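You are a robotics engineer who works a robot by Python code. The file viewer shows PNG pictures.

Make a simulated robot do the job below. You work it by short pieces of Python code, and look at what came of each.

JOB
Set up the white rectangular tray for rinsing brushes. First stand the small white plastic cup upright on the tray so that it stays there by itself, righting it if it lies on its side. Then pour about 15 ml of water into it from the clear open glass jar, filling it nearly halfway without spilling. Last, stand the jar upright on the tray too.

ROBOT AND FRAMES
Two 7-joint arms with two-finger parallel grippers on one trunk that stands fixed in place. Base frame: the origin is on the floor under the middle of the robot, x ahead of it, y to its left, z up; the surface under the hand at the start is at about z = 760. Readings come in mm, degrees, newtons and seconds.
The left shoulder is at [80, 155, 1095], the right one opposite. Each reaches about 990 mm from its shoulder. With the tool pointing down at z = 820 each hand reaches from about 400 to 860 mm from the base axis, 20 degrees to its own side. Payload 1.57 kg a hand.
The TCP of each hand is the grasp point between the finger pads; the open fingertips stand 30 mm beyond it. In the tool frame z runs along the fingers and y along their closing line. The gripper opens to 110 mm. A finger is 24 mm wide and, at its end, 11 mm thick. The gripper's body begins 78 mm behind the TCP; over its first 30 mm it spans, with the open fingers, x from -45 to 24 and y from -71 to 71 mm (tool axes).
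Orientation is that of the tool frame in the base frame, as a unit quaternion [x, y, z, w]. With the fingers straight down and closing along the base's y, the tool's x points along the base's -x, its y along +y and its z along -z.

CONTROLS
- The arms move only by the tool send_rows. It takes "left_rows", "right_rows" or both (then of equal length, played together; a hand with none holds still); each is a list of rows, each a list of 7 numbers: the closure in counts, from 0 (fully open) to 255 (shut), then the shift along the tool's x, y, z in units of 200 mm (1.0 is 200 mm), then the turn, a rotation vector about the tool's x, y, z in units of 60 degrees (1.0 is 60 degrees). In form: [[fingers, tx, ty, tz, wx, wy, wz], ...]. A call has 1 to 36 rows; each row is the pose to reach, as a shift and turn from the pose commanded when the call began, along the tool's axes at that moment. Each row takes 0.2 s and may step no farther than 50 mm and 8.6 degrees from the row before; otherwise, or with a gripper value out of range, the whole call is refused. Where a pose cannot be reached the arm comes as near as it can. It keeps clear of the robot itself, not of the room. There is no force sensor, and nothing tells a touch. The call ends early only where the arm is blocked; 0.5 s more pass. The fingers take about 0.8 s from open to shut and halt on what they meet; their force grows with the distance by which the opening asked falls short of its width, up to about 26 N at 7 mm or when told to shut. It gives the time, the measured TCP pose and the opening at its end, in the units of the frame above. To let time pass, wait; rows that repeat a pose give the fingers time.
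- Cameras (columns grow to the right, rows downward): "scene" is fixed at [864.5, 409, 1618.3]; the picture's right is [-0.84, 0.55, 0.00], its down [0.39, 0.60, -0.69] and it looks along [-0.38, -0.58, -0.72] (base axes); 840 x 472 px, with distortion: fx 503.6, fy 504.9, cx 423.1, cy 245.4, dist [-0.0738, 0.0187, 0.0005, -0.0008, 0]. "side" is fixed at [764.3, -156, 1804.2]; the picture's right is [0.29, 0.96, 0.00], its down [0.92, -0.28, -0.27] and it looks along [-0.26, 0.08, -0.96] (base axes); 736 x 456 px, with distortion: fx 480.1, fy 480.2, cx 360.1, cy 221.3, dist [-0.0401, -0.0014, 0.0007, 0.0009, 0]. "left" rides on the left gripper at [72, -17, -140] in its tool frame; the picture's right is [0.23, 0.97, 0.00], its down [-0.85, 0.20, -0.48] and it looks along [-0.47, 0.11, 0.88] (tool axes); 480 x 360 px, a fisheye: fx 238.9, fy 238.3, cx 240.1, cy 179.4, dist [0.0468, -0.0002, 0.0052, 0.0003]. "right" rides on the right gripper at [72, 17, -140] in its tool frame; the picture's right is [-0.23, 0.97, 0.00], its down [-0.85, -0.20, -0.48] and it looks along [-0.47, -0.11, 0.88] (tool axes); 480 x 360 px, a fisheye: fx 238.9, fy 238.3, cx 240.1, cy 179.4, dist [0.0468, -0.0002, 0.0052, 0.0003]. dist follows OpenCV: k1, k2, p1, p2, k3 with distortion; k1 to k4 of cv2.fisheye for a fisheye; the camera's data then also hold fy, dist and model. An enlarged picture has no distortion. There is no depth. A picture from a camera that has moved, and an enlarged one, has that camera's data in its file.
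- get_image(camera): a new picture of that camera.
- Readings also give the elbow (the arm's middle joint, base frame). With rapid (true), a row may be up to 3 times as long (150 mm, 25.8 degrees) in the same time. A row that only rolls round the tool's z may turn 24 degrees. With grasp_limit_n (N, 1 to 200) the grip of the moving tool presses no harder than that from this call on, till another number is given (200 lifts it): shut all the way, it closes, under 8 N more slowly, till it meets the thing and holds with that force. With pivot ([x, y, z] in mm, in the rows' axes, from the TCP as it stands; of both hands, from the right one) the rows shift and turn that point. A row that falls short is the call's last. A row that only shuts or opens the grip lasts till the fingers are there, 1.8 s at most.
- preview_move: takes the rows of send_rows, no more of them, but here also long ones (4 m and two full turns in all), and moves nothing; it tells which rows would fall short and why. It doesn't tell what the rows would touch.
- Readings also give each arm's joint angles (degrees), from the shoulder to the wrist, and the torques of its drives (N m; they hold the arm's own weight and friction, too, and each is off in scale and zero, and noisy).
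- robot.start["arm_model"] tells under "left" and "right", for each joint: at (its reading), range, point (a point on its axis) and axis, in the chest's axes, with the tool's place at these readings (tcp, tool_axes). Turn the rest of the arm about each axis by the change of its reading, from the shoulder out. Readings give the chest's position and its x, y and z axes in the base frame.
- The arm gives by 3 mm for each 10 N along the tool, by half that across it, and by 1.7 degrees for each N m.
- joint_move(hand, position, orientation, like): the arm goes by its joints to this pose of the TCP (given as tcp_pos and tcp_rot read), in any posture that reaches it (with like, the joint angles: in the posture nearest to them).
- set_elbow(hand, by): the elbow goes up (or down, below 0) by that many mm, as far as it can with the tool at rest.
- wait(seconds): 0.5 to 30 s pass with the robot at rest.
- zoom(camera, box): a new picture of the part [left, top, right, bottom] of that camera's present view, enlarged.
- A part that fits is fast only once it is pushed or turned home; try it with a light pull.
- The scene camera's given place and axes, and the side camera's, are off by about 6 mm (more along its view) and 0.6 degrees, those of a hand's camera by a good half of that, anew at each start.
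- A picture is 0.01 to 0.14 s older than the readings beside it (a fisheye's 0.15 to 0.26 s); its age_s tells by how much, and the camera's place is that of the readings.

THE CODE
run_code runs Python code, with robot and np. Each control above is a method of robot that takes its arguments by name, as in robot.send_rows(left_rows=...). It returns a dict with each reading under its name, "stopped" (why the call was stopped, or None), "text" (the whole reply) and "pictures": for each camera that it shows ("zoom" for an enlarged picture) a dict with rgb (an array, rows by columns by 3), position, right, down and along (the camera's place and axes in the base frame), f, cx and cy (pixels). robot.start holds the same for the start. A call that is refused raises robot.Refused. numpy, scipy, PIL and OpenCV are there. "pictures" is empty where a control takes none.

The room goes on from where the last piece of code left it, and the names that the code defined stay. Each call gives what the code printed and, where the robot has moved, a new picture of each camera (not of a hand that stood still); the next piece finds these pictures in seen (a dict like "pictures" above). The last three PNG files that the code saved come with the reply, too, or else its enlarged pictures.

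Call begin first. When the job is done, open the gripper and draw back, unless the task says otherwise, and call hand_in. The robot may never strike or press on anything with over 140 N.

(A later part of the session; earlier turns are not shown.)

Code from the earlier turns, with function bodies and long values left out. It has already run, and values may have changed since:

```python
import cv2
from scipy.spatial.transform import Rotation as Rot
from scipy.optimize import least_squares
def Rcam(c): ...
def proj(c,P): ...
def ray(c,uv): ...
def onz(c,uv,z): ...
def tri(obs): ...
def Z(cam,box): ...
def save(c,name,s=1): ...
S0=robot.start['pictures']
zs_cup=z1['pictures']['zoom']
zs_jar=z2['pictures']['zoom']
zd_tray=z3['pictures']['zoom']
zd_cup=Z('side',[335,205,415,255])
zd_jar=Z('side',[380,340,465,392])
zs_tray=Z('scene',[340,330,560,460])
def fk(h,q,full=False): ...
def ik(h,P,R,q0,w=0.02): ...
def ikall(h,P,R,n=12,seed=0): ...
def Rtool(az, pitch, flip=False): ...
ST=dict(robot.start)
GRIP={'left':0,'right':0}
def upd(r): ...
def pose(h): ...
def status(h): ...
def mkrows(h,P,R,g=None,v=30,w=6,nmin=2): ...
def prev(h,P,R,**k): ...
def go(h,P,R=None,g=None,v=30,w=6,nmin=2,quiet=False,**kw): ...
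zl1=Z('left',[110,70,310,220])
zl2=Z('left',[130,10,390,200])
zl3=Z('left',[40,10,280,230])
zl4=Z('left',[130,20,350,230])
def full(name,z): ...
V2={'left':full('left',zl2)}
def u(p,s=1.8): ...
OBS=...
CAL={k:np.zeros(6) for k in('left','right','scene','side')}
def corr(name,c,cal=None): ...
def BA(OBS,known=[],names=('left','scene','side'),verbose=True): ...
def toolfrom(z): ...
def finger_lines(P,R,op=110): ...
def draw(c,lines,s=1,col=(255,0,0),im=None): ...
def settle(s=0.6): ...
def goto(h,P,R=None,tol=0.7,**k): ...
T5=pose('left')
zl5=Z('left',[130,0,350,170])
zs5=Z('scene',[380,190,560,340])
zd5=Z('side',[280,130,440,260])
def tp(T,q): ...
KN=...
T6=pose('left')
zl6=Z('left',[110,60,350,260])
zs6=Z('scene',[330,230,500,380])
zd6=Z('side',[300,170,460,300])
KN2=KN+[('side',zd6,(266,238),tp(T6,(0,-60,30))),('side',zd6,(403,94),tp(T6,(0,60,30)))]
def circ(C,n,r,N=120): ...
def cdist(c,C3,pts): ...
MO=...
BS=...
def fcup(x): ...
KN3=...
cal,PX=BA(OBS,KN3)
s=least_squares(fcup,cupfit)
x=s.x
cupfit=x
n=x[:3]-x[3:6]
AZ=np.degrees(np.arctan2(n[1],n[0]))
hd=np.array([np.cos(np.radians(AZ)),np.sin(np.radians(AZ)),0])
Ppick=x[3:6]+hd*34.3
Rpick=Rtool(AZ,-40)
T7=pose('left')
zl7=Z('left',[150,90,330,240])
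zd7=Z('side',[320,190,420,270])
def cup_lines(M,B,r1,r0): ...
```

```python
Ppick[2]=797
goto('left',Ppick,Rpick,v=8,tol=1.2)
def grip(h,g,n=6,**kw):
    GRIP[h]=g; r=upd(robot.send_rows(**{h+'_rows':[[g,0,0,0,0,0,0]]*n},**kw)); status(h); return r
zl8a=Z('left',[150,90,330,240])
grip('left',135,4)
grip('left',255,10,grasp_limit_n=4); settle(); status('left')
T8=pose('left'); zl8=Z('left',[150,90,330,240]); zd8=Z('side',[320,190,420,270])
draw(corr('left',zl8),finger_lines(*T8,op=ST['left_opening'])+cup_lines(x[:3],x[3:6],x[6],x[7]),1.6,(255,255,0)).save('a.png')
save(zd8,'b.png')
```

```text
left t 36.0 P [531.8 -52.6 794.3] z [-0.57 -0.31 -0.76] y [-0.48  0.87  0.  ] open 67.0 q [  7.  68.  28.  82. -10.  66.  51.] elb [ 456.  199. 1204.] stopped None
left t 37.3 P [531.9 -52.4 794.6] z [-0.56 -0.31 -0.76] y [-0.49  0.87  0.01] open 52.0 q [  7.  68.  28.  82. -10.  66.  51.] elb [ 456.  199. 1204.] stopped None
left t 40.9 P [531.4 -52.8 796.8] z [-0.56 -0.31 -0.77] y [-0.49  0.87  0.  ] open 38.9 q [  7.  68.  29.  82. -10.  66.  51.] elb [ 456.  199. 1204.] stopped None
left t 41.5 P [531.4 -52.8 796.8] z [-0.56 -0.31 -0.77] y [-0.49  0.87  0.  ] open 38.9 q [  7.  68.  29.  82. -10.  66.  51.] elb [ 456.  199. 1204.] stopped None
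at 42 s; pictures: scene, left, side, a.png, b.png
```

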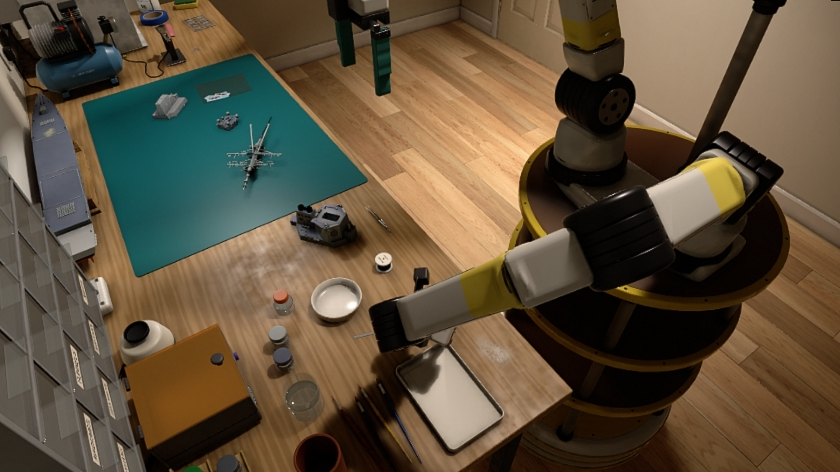

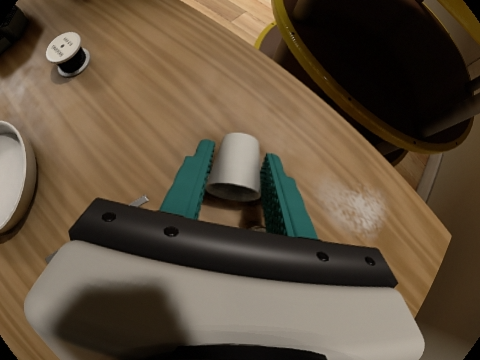

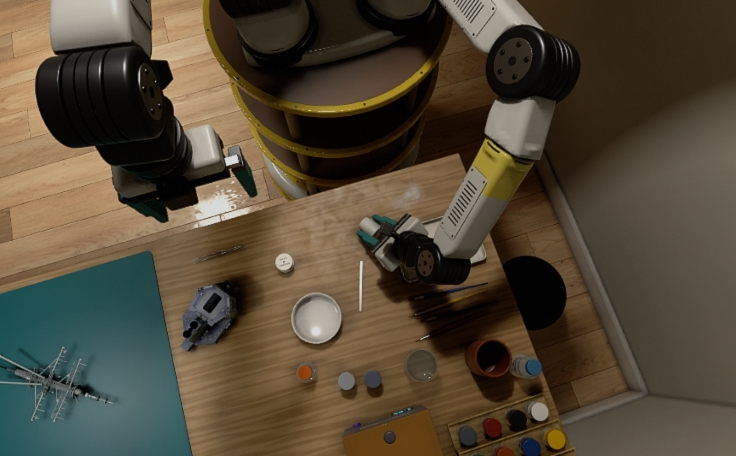

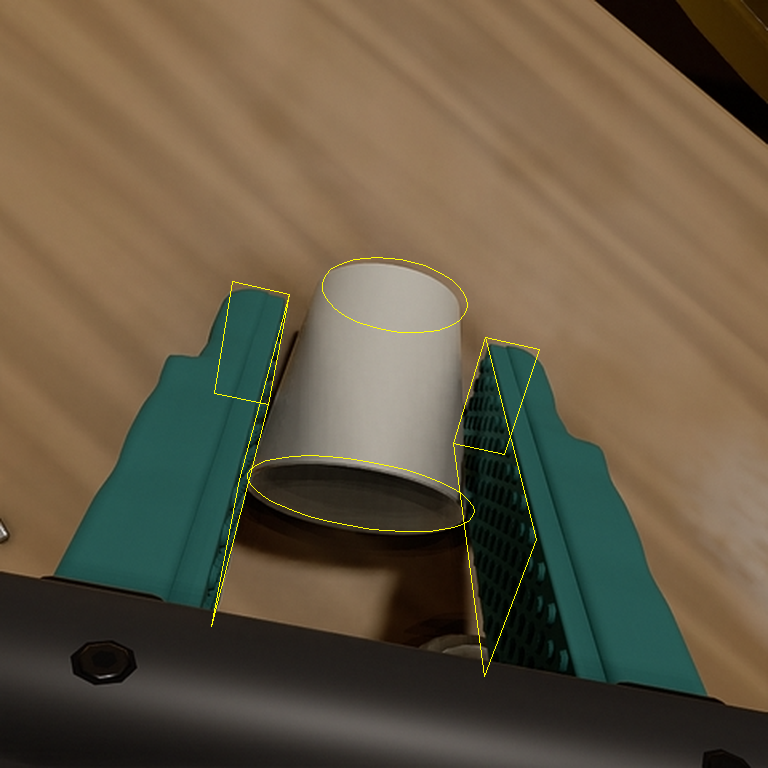

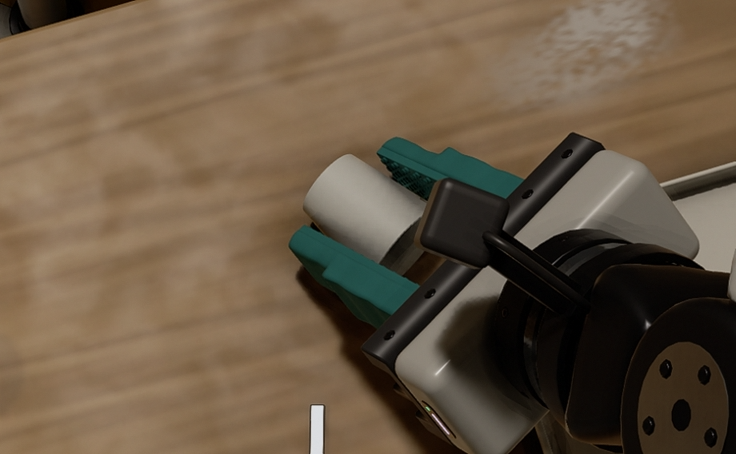

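```python
settle(2); status('left')
CMD={'left':pose('left'),'right':pose('right')}
def mkrows(h,P,R,g=None,v=30,w=6,nmin=2,piv=None):
    P0,R0=CMD[h]; P=np.array(P,float); R=R0 if R is None else R
    g=GRIP[h] if g is None else g
    t=R0.T@(P-P0); rv=np.degrees(Rot.from_matrix(R0.T@R).as_rotvec())
    n=int(max(nmin,np.ceil(1.57*max(np.linalg.norm(t)/v,np.linalg.norm(rv)/w))))
    s=(1-np.cos(np.pi*np.arange(1,n+1)/n))/2
    if n>36:
        n=36; uu=np.minimum(np.minimum(np.arange(1,n+1),np.arange(n,0,-1)),5.0); s=np.cumsum(uu)/uu.sum()
    if piv is None: return [[g]+list(t*k/200)+list(rv*k/60) for k in s]
    piv=np.array(piv,float); Rf=R0.T@R; tt=t+Rf@piv-piv; rows=[]
    for k in s:
        Rk=Rot.from_rotvec(np.radians(rv*k)).as_matrix(); rows.append([g]+list((tt*k+piv-Rk@piv)/200)+list(rv*k/60))
    return rows
def go(h,P,R=None,g=None,v=30,w=6,nmin=2,quiet=False,piv=None,wait=0.8,**kw):
    R=CMD[h][1] if R is None else R
    rows=mkrows(h,P,R,g,v,w,nmin,piv)
    r=upd(robot.send_rows(**{h+'_rows':rows},**kw))
    if g is not None: GRIP[h]=g
    if r['stopped']:
        print('STOPPED',r['text']); CMD[h]=pose(h); raise RuntimeError('stopped')
    CMD[h]=(np.array(P,float),R)
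    if wait: settle(wait)
    if not quiet:
        status(h); p,rr=pose(h); print('   err',p-CMD[h][0],np.degrees(Rot.from_matrix(rr@R.T).as_rotvec()))
    return r
go('left',CMD['left'][0]+[0,0,80],v=15)
zl9=Z('left',[150,90,330,240])
prev('left',(560,20,870),Rtool(0,42))
```

```text
left t 43.5 P [531.4 -52.8 796.8] z [-0.56 -0.31 -0.77] y [-0.49  0.87  0.  ] open 38.9 q [  7.  68.  29.  82. -10.  66.  51.] elb [ 456.  199. 1204.] stopped None
left t 46.5 P [530.5 -52.6 876.6] z [-0.56 -0.31 -0.77] y [-0.49  0.87  0.  ] open 38.9 q [ 7. 60. 31. 85. -7. 71. 53.] elb [ 434.  208. 1254.] stopped None
   err [-0.9  0.2 -0.2] [0. 0. 0.]
every row is in reach
at 47 s; pictures: scene, left, side, 073_zoom.png
```

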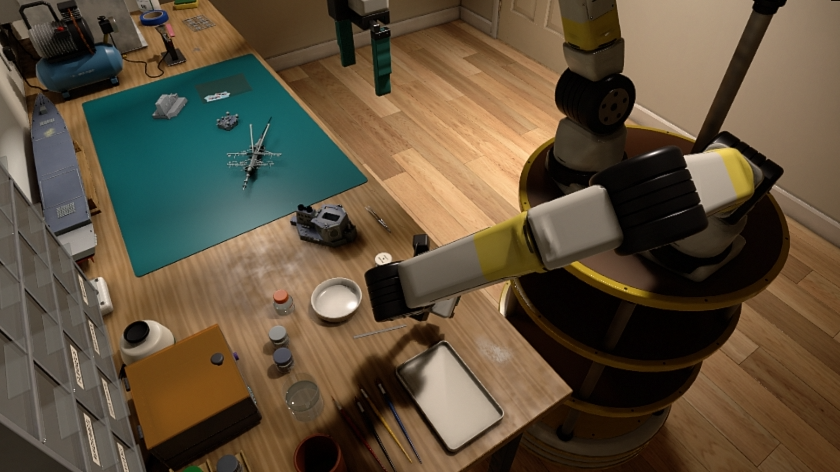

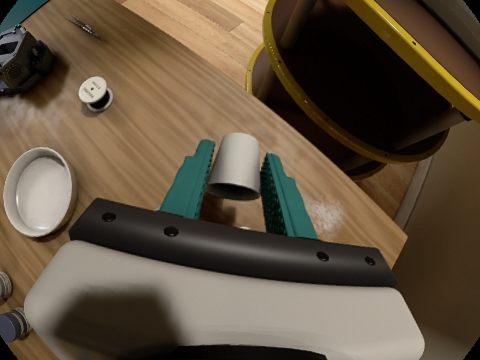

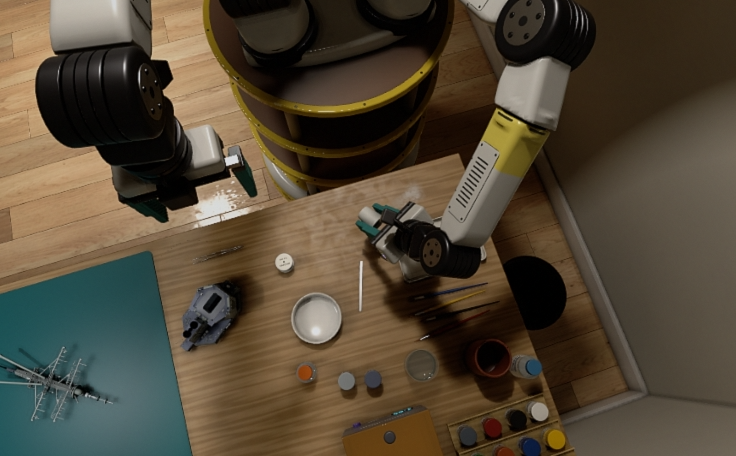

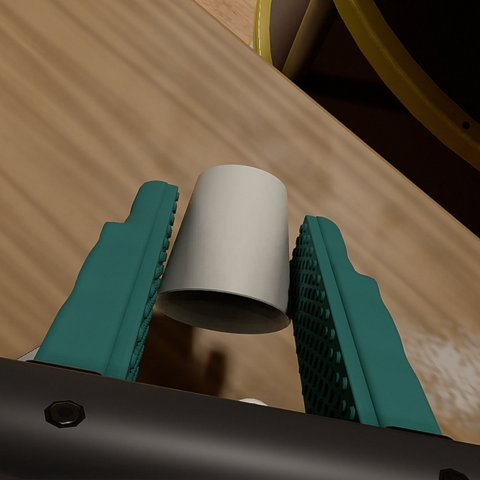

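```python
go('left',(570,0,880),Rtool(10,0),w=5)
prev('left',(590,25,850),Rtool(0,42))
go('left',(590,25,850),Rtool(0,42),w=4)
T10=pose('left'); zl10=Z('left',[170,110,310,220])
def around(cam,P,half):
    c=corr(cam,S0[cam]) if cam in('scene','side') else None
    p=proj(c,P)[0]; H,W=S0[cam]['rgb'].shape[:2]; hy=half*H/W
    return Z(cam,[max(0,p[0]-half),max(0,p[1]-hy),min(W,p[0]+half),min(H,p[1]+hy)])
zs10=around('scene',T10[0]+[10,0,-15],50); zd10=around('side',T10[0]+[10,0,-15],50)
```

```text
left t 50.3 P [568.3  -1.1 880.9] z [ 0.  0. -1.] y [-0.18  0.98  0.  ] open 38.9 q [ -2.  43.  21. 106. -36.  42.  57.] elb [ 371.  174. 1363.] stopped None
   err [-1.7 -1.1  0.9] [ 0.13 -0.22  0.21]
every row is in reach
left t 54.9 P [589.1  24.3 849.3] z [ 0.67  0.01 -0.74] y [-0.    1.    0.01] open 38.9 q [-70.  70. -60. 132. -29. -37.  77.] elb [ 242. -160. 1267.] stopped None
   err [-0.9 -0.7 -0.7] [ 0.28 -0.35  0.23]
at 55 s; pictures: scene, left, side, 081_zoom.png, 082_zoom.png, 083_zoom.png
```

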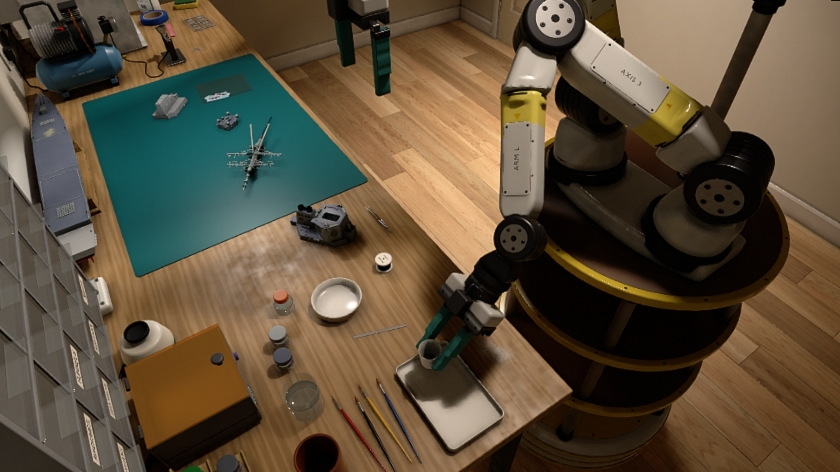

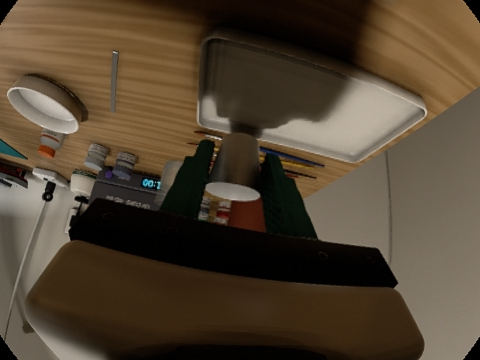

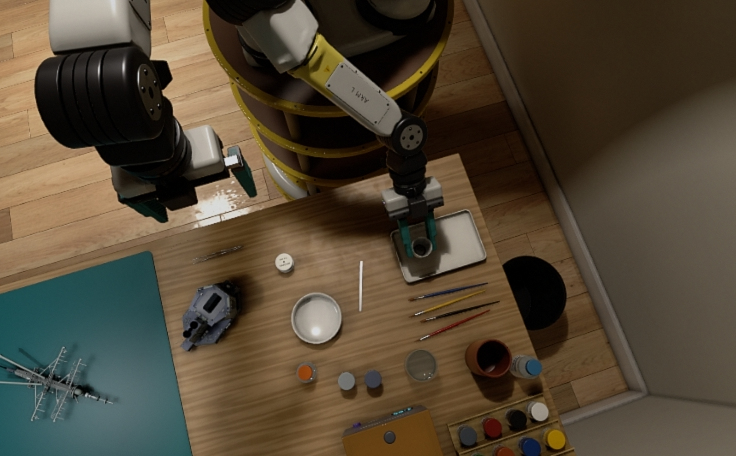

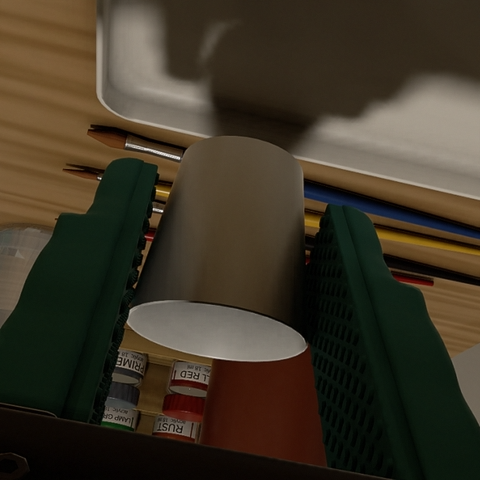

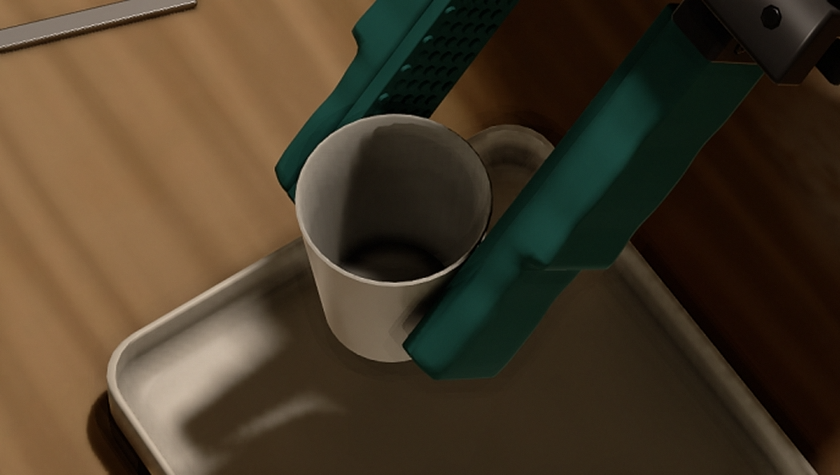

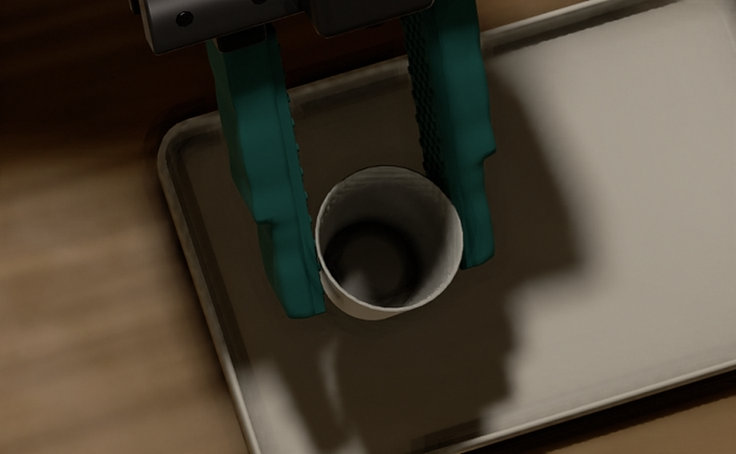

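```python
MO=[('scene',zs10,[(295,205),(315,150),(390,114),(460,135),(492,190),(470,252),(390,286),(325,265)]),('side',zd10,[(315,237),(335,186),(388,166),(445,190),(463,240),(440,292),(390,314),(335,288)]),('left',zl10,[(127,317),(150,303),(200,301),(260,316),(307,346),(270,360),(220,360),(160,343)])]
BS=[('scene',zs10,[(330,330),(355,354),(390,362)]),('left',zl10,[(187,148),(215,137),(250,138),(285,149),(302,166)]),('side',zd10,[(365,319)])]
s=least_squares(lambda x:np.r_[fcup(x),(np.linalg.norm(x[:3]-x[3:6])-42)*1,(x[7]-14.6)],[605,25,855,605,25,813,21,14.6]); x=s.x; n=x[:3]-x[3:6]
print(x,np.std(s.fun),n/np.linalg.norm(n),np.linalg.norm(n)); print(s.fun.round(1))
# expected from the pick
Mt=T8[1].T@(cupfit[:3]-T8[0]);Bt=T8[1].T@(cupfit[3:6]-T8[0]); print(tp(T10,Mt),tp(T10,Bt))
cupB_t=T10[1].T@(x[3:6]-T10[0]); cupM_t=T10[1].T@(x[:3]-T10[0]); print(cupB_t,cupM_t,Bt,Mt)
print('finger low',tp(T10,(12,20,30)),'cam',tp(T10,(72,-17,-140)))
```

```text
[606.8   23.34 856.35 606.67  23.41 814.02  20.72  15.  ] 0.3705573100087516 [ 0. -0.  1.] 42.32724279923528
[ 0.3 -0.1 -0.1 -0.1 -0.3 -0.6  0.1  0.8 -0.2  0.4  0.4  0.7 -0.2 -0.7  0.2 -0.2 -0.5 -0.1  0.4 -0.2  0.1 -0.1  0.5  0.1  0.7  0.2 -0.5  0.2  0.   0.1  0.3
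 -0.  -0.5  0.3  0.4]
[604.63  25.32 854.68] [604.78  25.38 812.47]
[10.78 -1.14 37.9 ] [-17.83  -1.     6.71] [13.22  0.84 37.79] [-15.1    0.99   6.49]
finger low [600.36  44.49 819.14] cam [441.65   6.44 904.19]
at 55 s; pictures: none, as the robot has not moved
```

```python
P=CMD['left'][0]+np.array([0,7,-46]); prev('left',P,None,v=8)
go('left',P,v=8,wait=1.5)
T11=pose('left'); print('base',tp(T11,cupB_t),tp(T11,Bt)); zl11=Z('left',[170,90,310,200]); zs11=around('scene',T11[0]+[15,0,-20],45)
```

```text
every row is in reach
left t 58.6 P [589.4  30.9 804.5] z [ 0.67  0.01 -0.74] y [-0.    1.    0.01] open 38.9 q [-67.  77. -58. 131. -24. -42.  76.] elb [ 259. -174. 1217.] stopped None
   err [-0.6 -1.1  0.5] [ 0.28 -0.2   0.23]
base [606.88  30.01 769.18] [604.98  31.98 767.63]
at 59 s; pictures: scene, left, side, 088_zoom.png, 089_zoom.png
```

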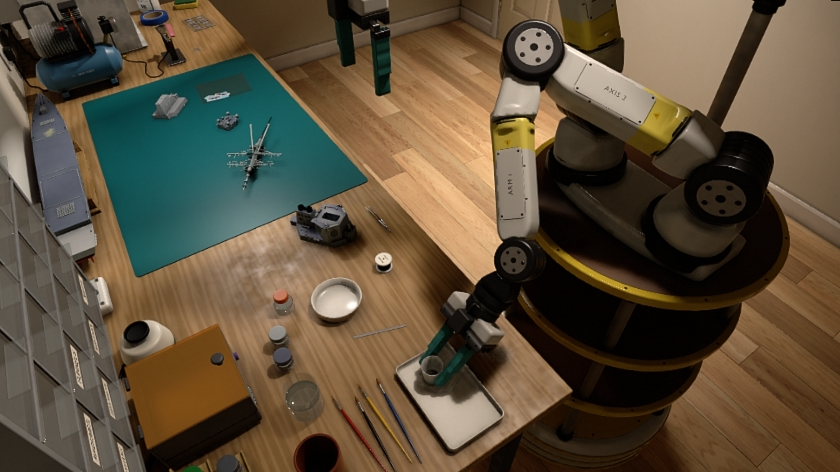

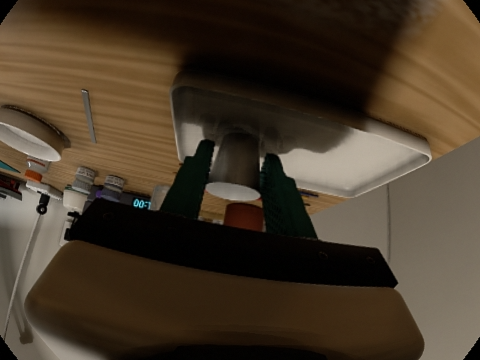

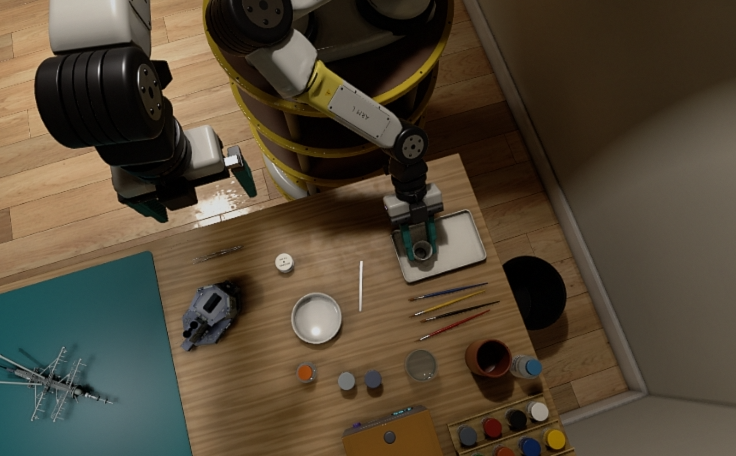

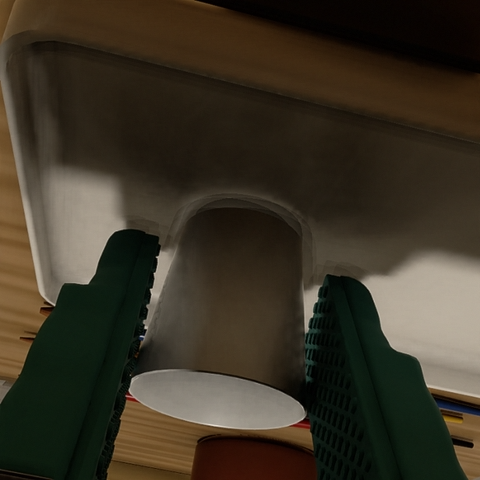

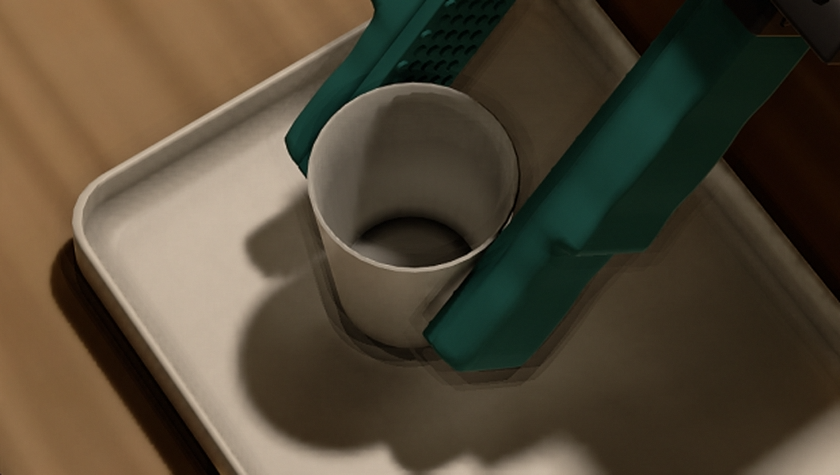

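```python
def rimpos(z):
    g=cv2.GaussianBlur(z['rgb'].astype(np.float32).mean(2),(0,0),1.0); col=g[:,200:240].mean(1); d=np.diff(col)
    i=350+np.argmax(d[350:400]); w=np.clip(d[i-3:i+4],0,None); a=(w*np.arange(i-3,i+4)).sum()/w.sum()
    j=410+np.argmin(d[410:445]); w=np.clip(-d[j-3:j+4],0,None); b=(w*np.arange(j-3,j+4)).sum()/w.sum()
    return round(a,2),round(b,2)
r0=rimpos(zl11); print(r0)
for i in range(4):
    go('left',CMD['left'][0]+[0,0,-1.5],nmin=3,wait=1.0,quiet=True)
    z=Z('left',[170,90,310,200]); rp=rimpos(z); T=pose('left'); print(T[0],tp(T,cupB_t),rp,ST['left_joint torques'])
    if abs(rp[0]-r0[0])>1.2 or abs(rp[1]-r0[1])>1.2: break
zs12=around('scene',T11[0]+[15,0,-20],45)
```

```text
(np.float64(373.8), np.float64(426.65))
[588.9  29.8 804.5] [606.38  28.91 769.18] (np.float64(373.83), np.float64(426.56)) [-1.49, -20.54, -8.75, -1.2, 0.45, -0.18, -0.12]
[590.7  32.3 800.8] [608.18  31.41 765.48] (np.float64(373.84), np.float64(426.65)) [-1.31, -20.62, -8.42, -1.14, 0.52, -0.11, -0.16]
[589.1  31.4 798.7] [606.73  30.5  763.46] (np.float64(375.7), np.float64(427.62)) [-1.36, -20.36, -7.57, -1.08, 0.09, -0.23, -0.13]
at 64 s; pictures: scene, left, side, 096_zoom.png, 099_zoom.png, 100_zoom.png
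```

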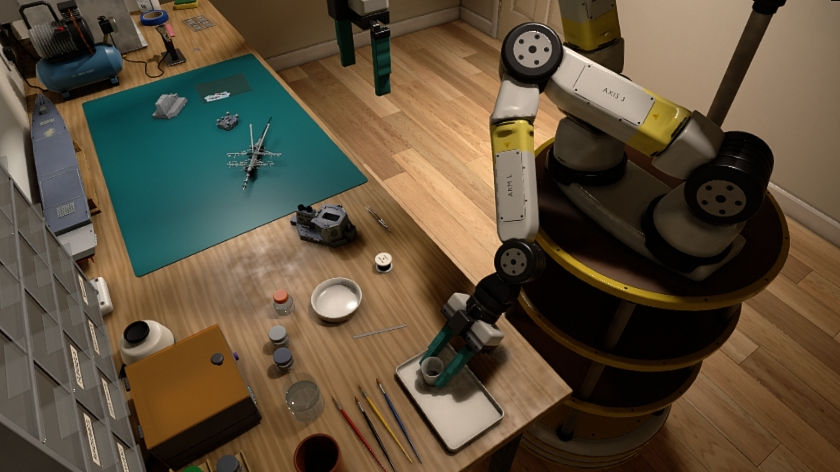

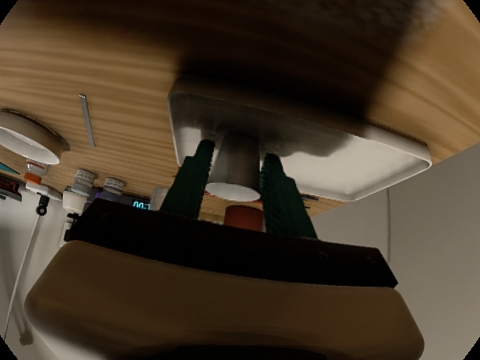

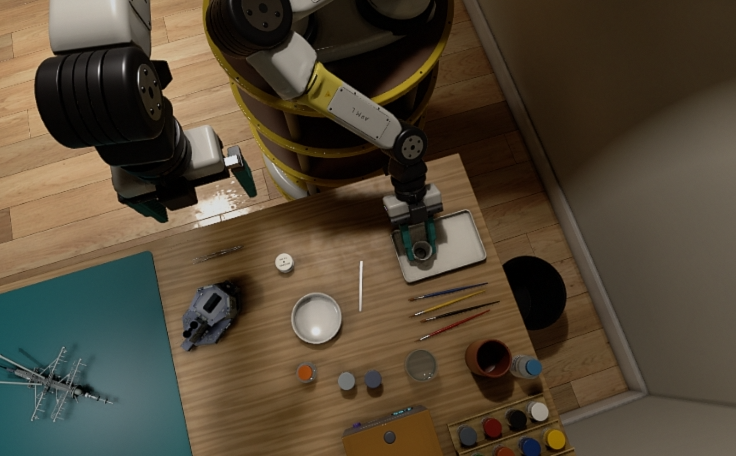

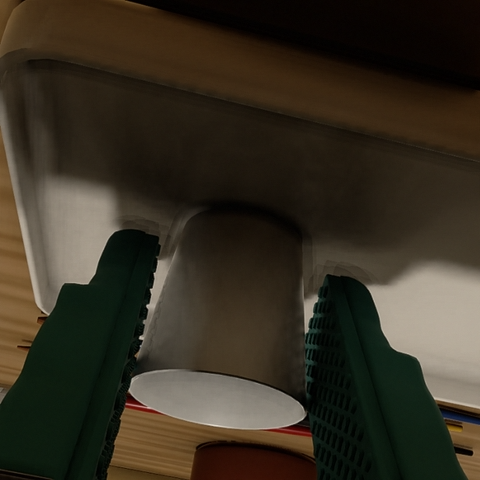

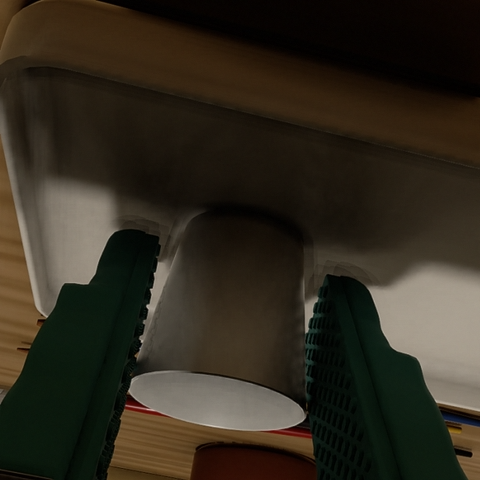

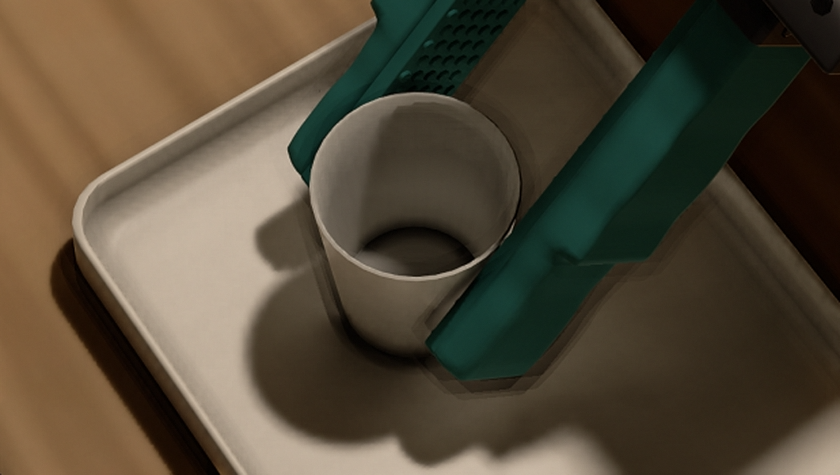

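```python
r=upd(robot.send_rows(left_rows=[[g,0,0,0,0,0,0] for g in (165,155,145,135,125,125,125,125)])); GRIP['left']=125; settle(); status('left')
zs13=around('scene',T11[0]+[15,0,-20],45)
go('left',CMD['left'][0]+[-10,0,25],v=8,wait=0)
go('left',CMD['left'][0]+[-30,0,60],v=15)
T14=pose('left'); zl14=Z('left',[150,20,330,170]); zs14=around('scene',[606,31,785],40); zd14=around('side',[606,31,785],36)
```

```text
left t 66.5 P [588.9  31.  800.8] z [ 0.67  0.01 -0.74] y [-0.    1.    0.01] open 55.9 q [-67.  78. -57. 130. -23. -42.  76.] elb [ 259. -178. 1213.] stopped None
left t 68.0 P [579.4  32.2 825.9] z [ 0.67  0.01 -0.74] y [-0.    1.    0.01] open 55.9 q [-69.  74. -59. 133. -26. -41.  76.] elb [ 248. -171. 1238.] stopped None
   err [-0.6  0.2  1.4] [ 0.54 -0.09  0.21]
left t 71.2 P [549.2  31.3 884.3] z [ 0.67  0.01 -0.74] y [-0.    1.    0.01] open 55.9 q [-70.  56. -57. 140. -20. -33.  60.] elb [ 225. -116. 1343.] stopped None
   err [-0.8 -0.7 -0.2] [ 0.54 -0.09  0.21]
at 71 s; pictures: scene, left, side, 108_zoom.png, 109_zoom.png, 110_zoom.png
```

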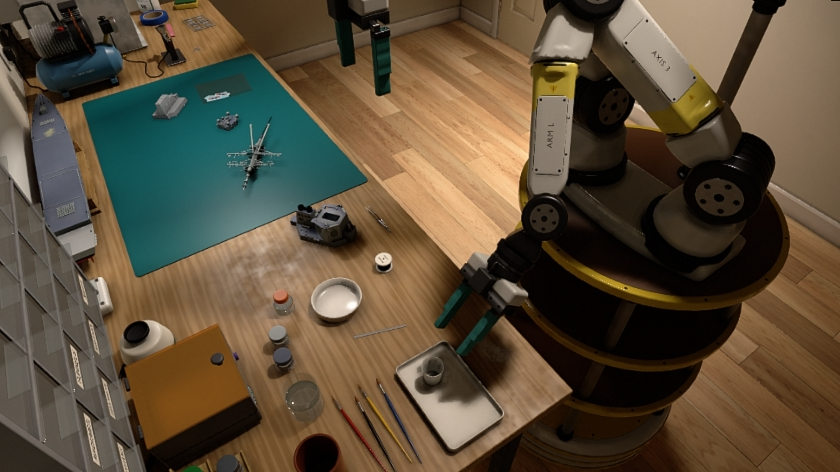

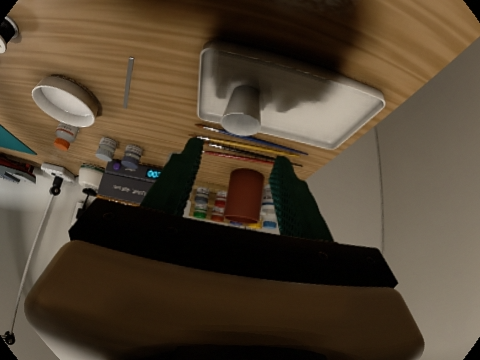

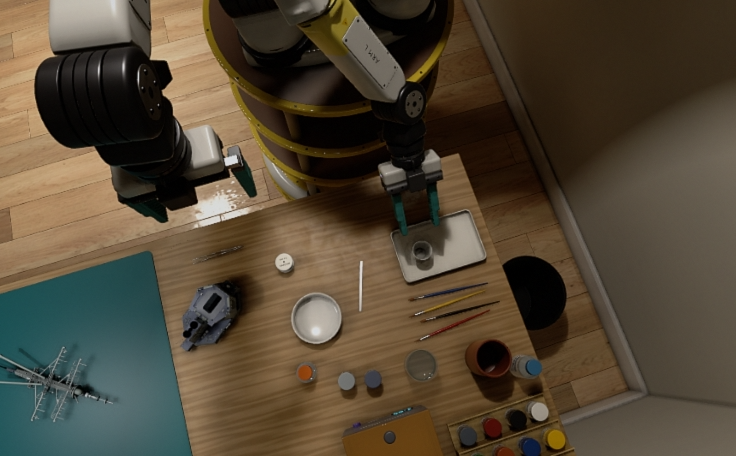

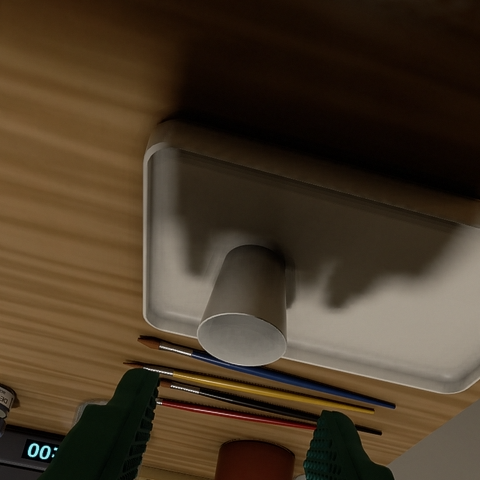

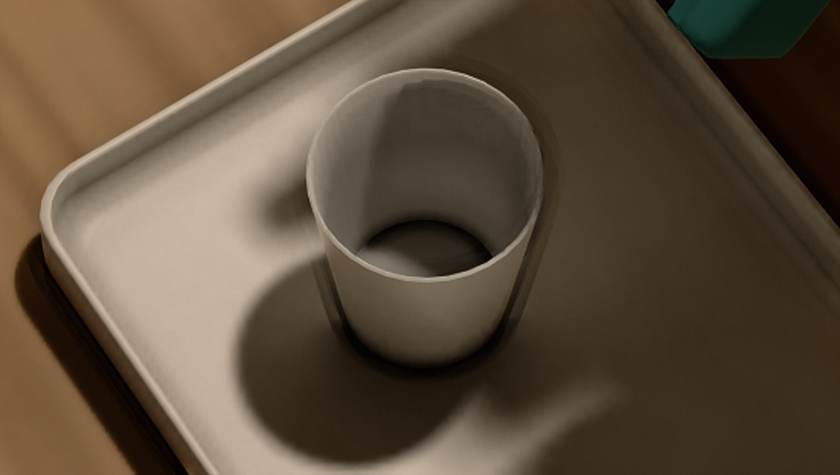

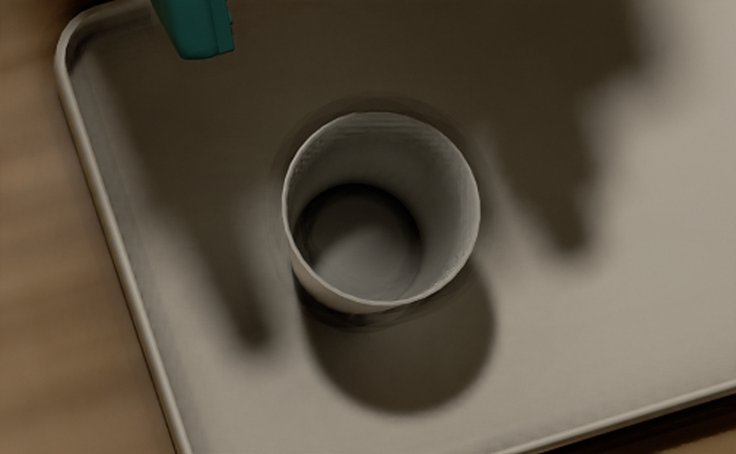

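```python
UP=np.array([0,0,1.])
def fitv(sets,x0):
    # sets: list of lists of (camname,pic,pts); shared vertical axis; x=[cx,cy,(z,r)*]
    def f(x): return np.concatenate([cdist(corr(nm,c),circ([x[0],x[1],x[2+2*i]],UP,x[3+2*i]),p) for i,S in enumerate(sets) for nm,c,p in S])
    s=least_squares(f,x0); print(s.x,'rms',np.std(s.fun).round(2)); return s.x
cupx=fitv([[('scene',zs14,[(306,172),(330,112),(420,68),(505,98),(543,168),(515,240),(425,282),(340,248)]),('side',zd14,[(282,205),(305,143),(380,111),(450,138),(481,210),(455,275),(380,306),(310,275)]),('left',zl14,[(197,334),(210,318),(240,312),(272,322),(287,345),(275,361),(245,366),(212,356)])],
 [('scene',zs14,[(358,252),(385,228),(425,219),(465,230),(493,258)]),('side',zd14,[(295,225),(315,195),(355,183),(400,197),(423,240),(410,285)])],
 [('scene',zs14,[(350,335),(380,360),(425,369),(470,357),(500,332)]),('left',zl14,[(226,256),(250,244),(275,251),(286,265)])]],[606,31,806,21,766,14,764,15])
jarx=fitv([[('scene',zs_jar,[(297,215),(320,148),(380,98),(450,81),(520,108),(545,170),(525,238),(470,288),(390,310),(325,285)]),('side',zd_jar,[(213,225),(255,120),(360,76),(460,115),(507,220),(465,328),(365,370),(260,330)]),('left',zl4,[u(p) for p in[(262,510),(285,460),(345,436),(410,460),(433,520),(405,575),(350,595),(285,570)]])],
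 [('scene',zs_jar,[(326,260),(350,192),(400,152),(460,137),(525,163),(553,225),(525,292),(470,333),(415,345),(350,320)]),('side',zd_jar,[(228,215),(262,128),(350,87),(440,122),(483,220),(445,312),(358,352),(265,312)]),('left',zl4,[u(p) for p in[(278,485),(300,435),(352,416),(405,438),(429,490),(400,540),(352,556),(298,533)]])],
 [('scene',zs_jar,[(365,380),(400,410),(450,420),(520,398),(565,355),(583,300)]),('left',zl4,[u(p) for p in[(310,400),(360,376),(410,392),(438,440)]])]],[826,-47,825,31,800,28,763,31])
```

```text
[606.12  30.89 807.75  20.77 766.3   14.34 765.55  15.28] rms 0.44
[827.92 -48.57 833.15  32.11 808.44  29.46 767.12  31.25] rms 0.82
at 71 s; pictures: none, as the robot has not moved
```

```python
HJ=-12; PJ=48; RJ=Rtool(HJ,PJ); zj=RJ[:,2]
Pg=np.array([828,-48.6,806.])-zj*8
print(Pg)
prev('left',Pg-zj*95,RJ,v=20)
go('left',Pg-zj*95,RJ,g=0,v=20,wait=1.5)
T15=pose('left'); zl15=Z('left',[165,70,315,200]); zs15=around('scene',[828,-48,800],45); zd15=around('side',[828,-48,800],36)
```

```text
[822.18 -47.36 811.35]
every row is in reach
left t 76.3 P [751.9 -33.6 875.4] z [ 0.73 -0.15 -0.67] y [0.2  0.98 0.  ] open 110.0 q [-49.  63. -46. 104. -34. -26.  61.] elb [ 338.  -72. 1288.] stopped None
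   err [-1.23 -0.91  0.48] [0.27 0.2  0.43]
at 76 s; pictures: scene, left, side, 115_zoom.png, 116_zoom.png, 117_zoom.png
```

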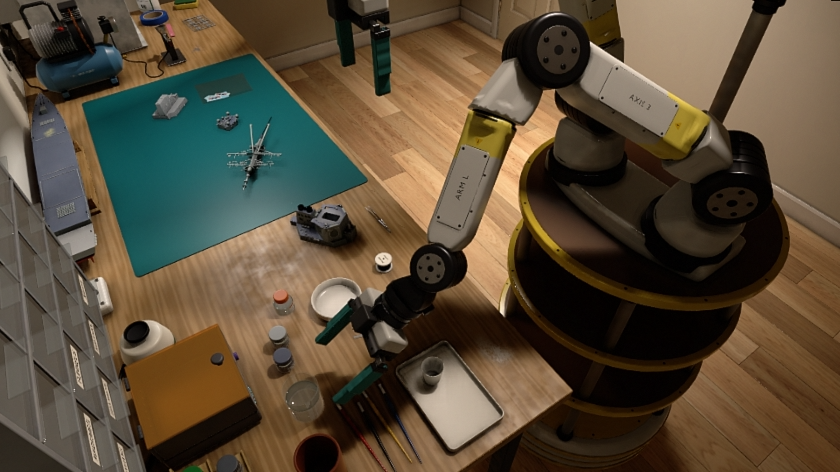

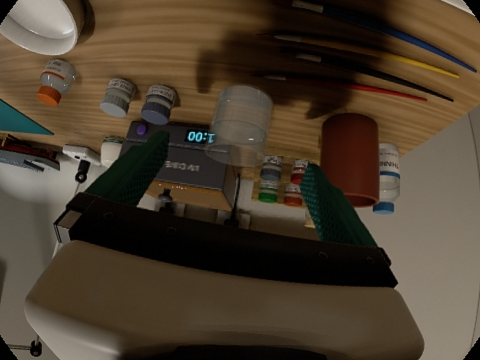

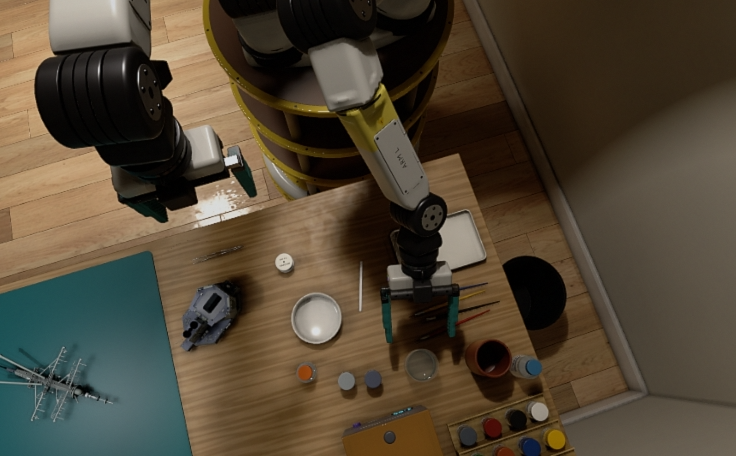

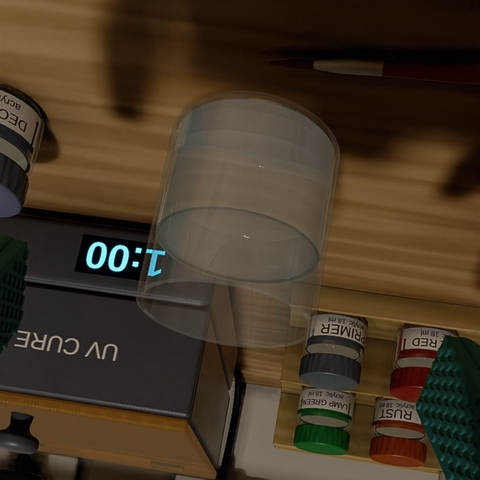

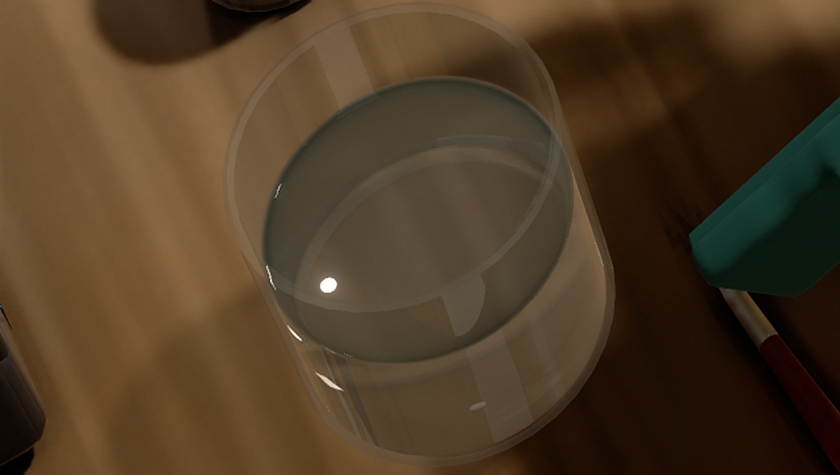

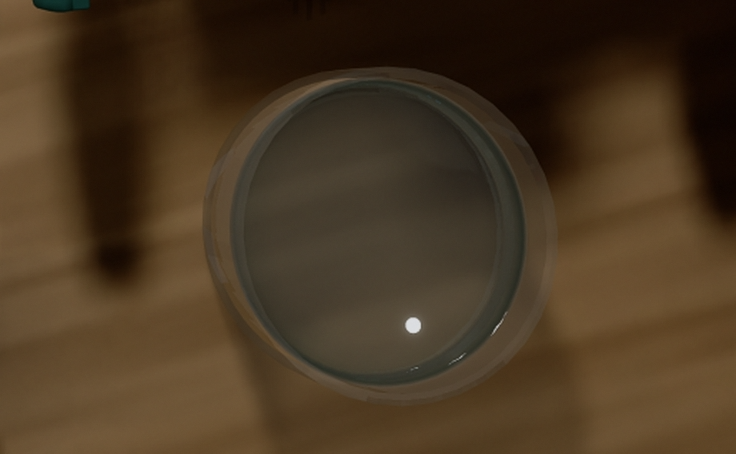

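```python
def enh(c,gain=None,gam=0.8):
    a=c['rgb'].astype(np.float32); lo,hi=np.percentile(a,[1,97]) if gain is None else (0,255/gain)
    d=dict(c); d['rgb']=(np.clip((a-lo)/(hi-lo),0,1)**gam*255).astype(np.uint8); return d
zl15b=Z('left',[195,78,285,172])
save(enh(zl15b),'a.png',2)
L=[circ([jarx[0],jarx[1],jarx[2+2*i]],UP,jarx[3+2*i]) for i in range(3)]
draw(corr('left',enh(zl15b)),L,2,(255,255,0)).save('b.png')
save(enh(zs15),'c.png',1.5)
```

```text
at 76 s; pictures: a.png, b.png, c.png
```

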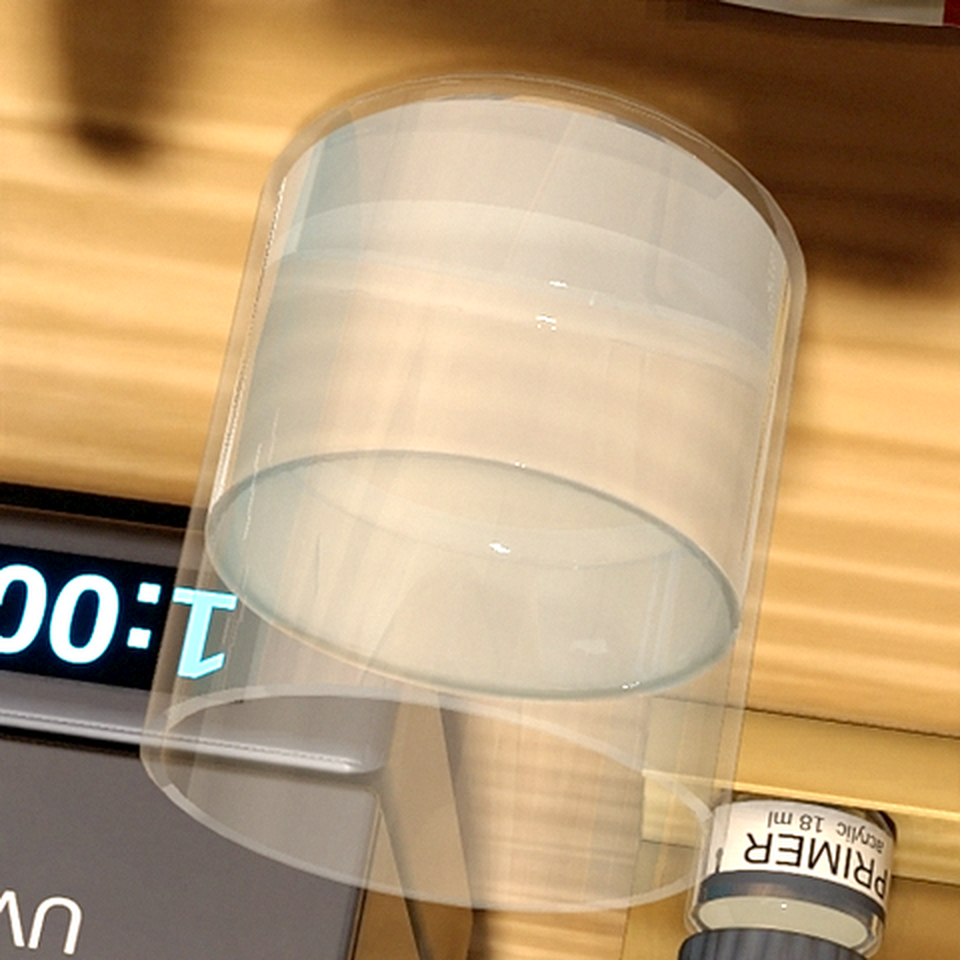

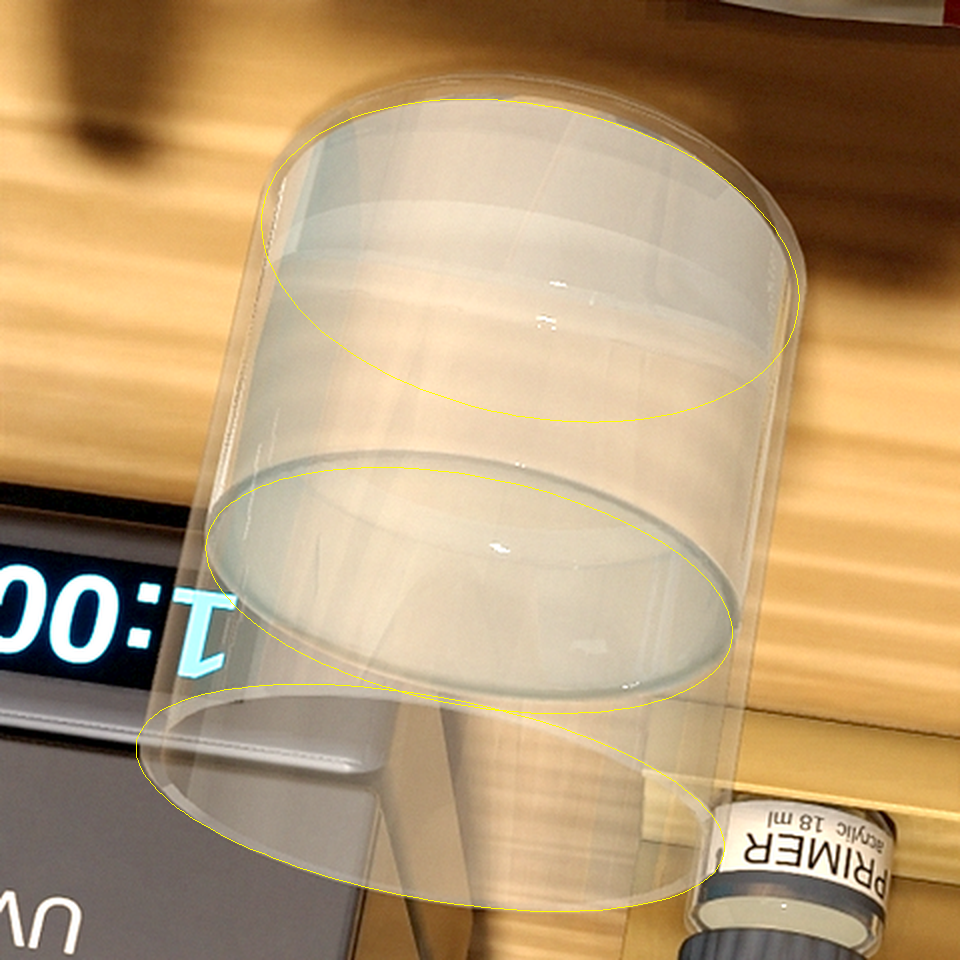

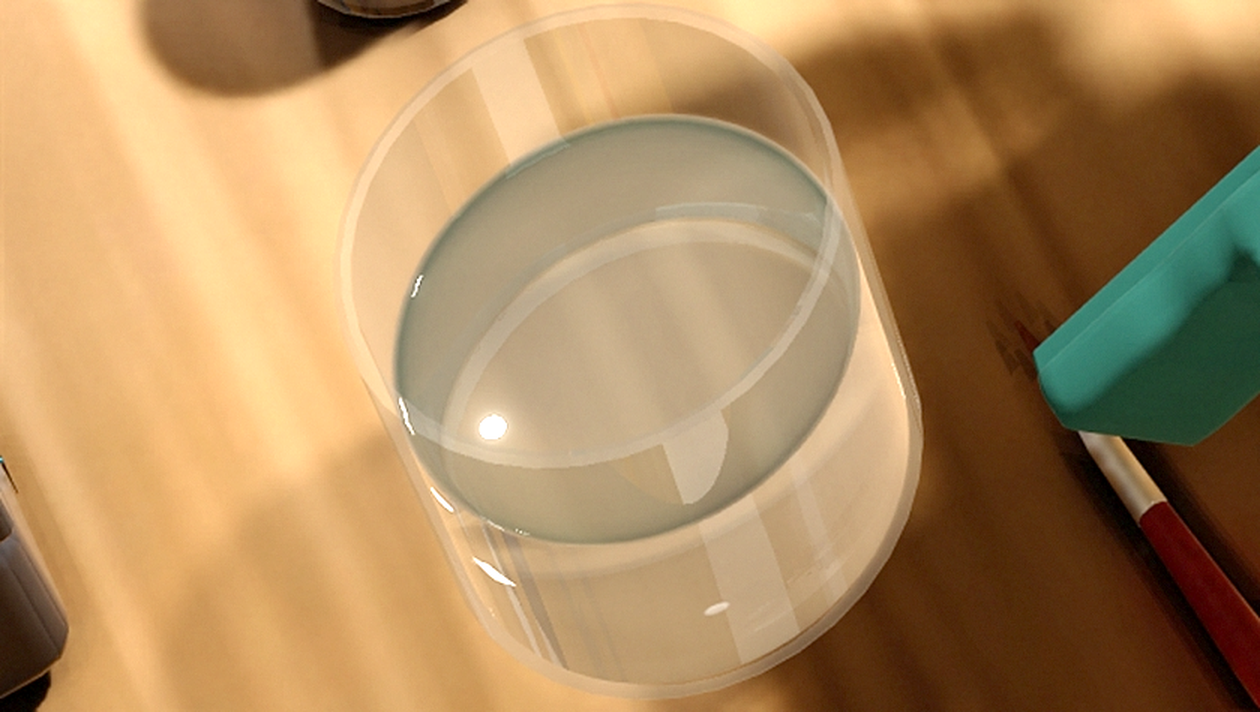

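```python
U=lambda pts,s:[u(p,s) for p in pts]
Lr=('left',zl15b,U([(139,745),(165,708),(230,689),(330,684),(450,695),(560,725),(660,772),(712,815),(690,885),(560,912),(430,902),(300,872),(190,820)],2))
Lw=('left',zl15b,U([(207,535),(240,485),(310,457),(410,450),(530,467),(640,510),(715,568),(740,620),(700,675),(600,699),(480,692),(350,658),(250,603)],2))
Lb=('left',zl15b,U([(275,165),(340,105),(420,78),(500,74),(600,90),(700,135),(770,195),(805,270)],2))
Sr=('scene',zs15,U([(337,270),(370,160),(470,55),(620,3),(740,25),(820,100),(843,190),(815,300),(730,400),(570,467),(440,448),(365,380)],1.5))
Sw=('scene',zs15,U([(393,370),(425,265),(520,168),(660,114),(780,150),(850,240),(858,320),(810,440),(700,520),(590,545),(470,515)],1.5))
Sb=('scene',zs15,U([(500,640),(570,685),(660,698),(770,665),(870,580),(920,470)],1.5))
Dr=('side',zd15,[(216,235),(260,120),(385,67),(500,110),(556,240),(510,358),(395,406),(270,355)])
Dw=('side',zd15,[(230,230),(270,125),(375,80),(480,120),(526,235),(485,340),(380,385),(275,345)])
jarx=fitv([[Lr,Sr,Dr],[Lw,Sw,Dw],[Lb,Sb]],jarx)
j2=fitv([[Lr,Dr],[Lw,Dw],[Lb]],jarx)
j3=fitv([[Lr,Sr],[Lw,Sw],[Lb,Sb]],jarx)
jf=fitv([[Lr,Dr],[Lw,Dw],[Lb],[('left',zl15b,U([(330,135),(400,106),(480,98),(580,110),(680,155),(750,210)],2))]],list(j2)+[768,29.5])
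```

```text
[827.77 -48.85 833.28  32.08 806.86  29.7  763.79  30.58] rms 0.59
[827.93 -48.45 833.14  32.49 806.63  29.76 764.11  31.25] rms 0.48
[827.73 -49.   833.2   31.79 806.75  29.65 763.86  30.66] rms 0.45
[827.93 -48.48 833.14  32.49 806.63  29.76 764.11  31.25 765.34  29.04] rms 0.46
at 76 s; pictures: none, as the robot has not moved
```

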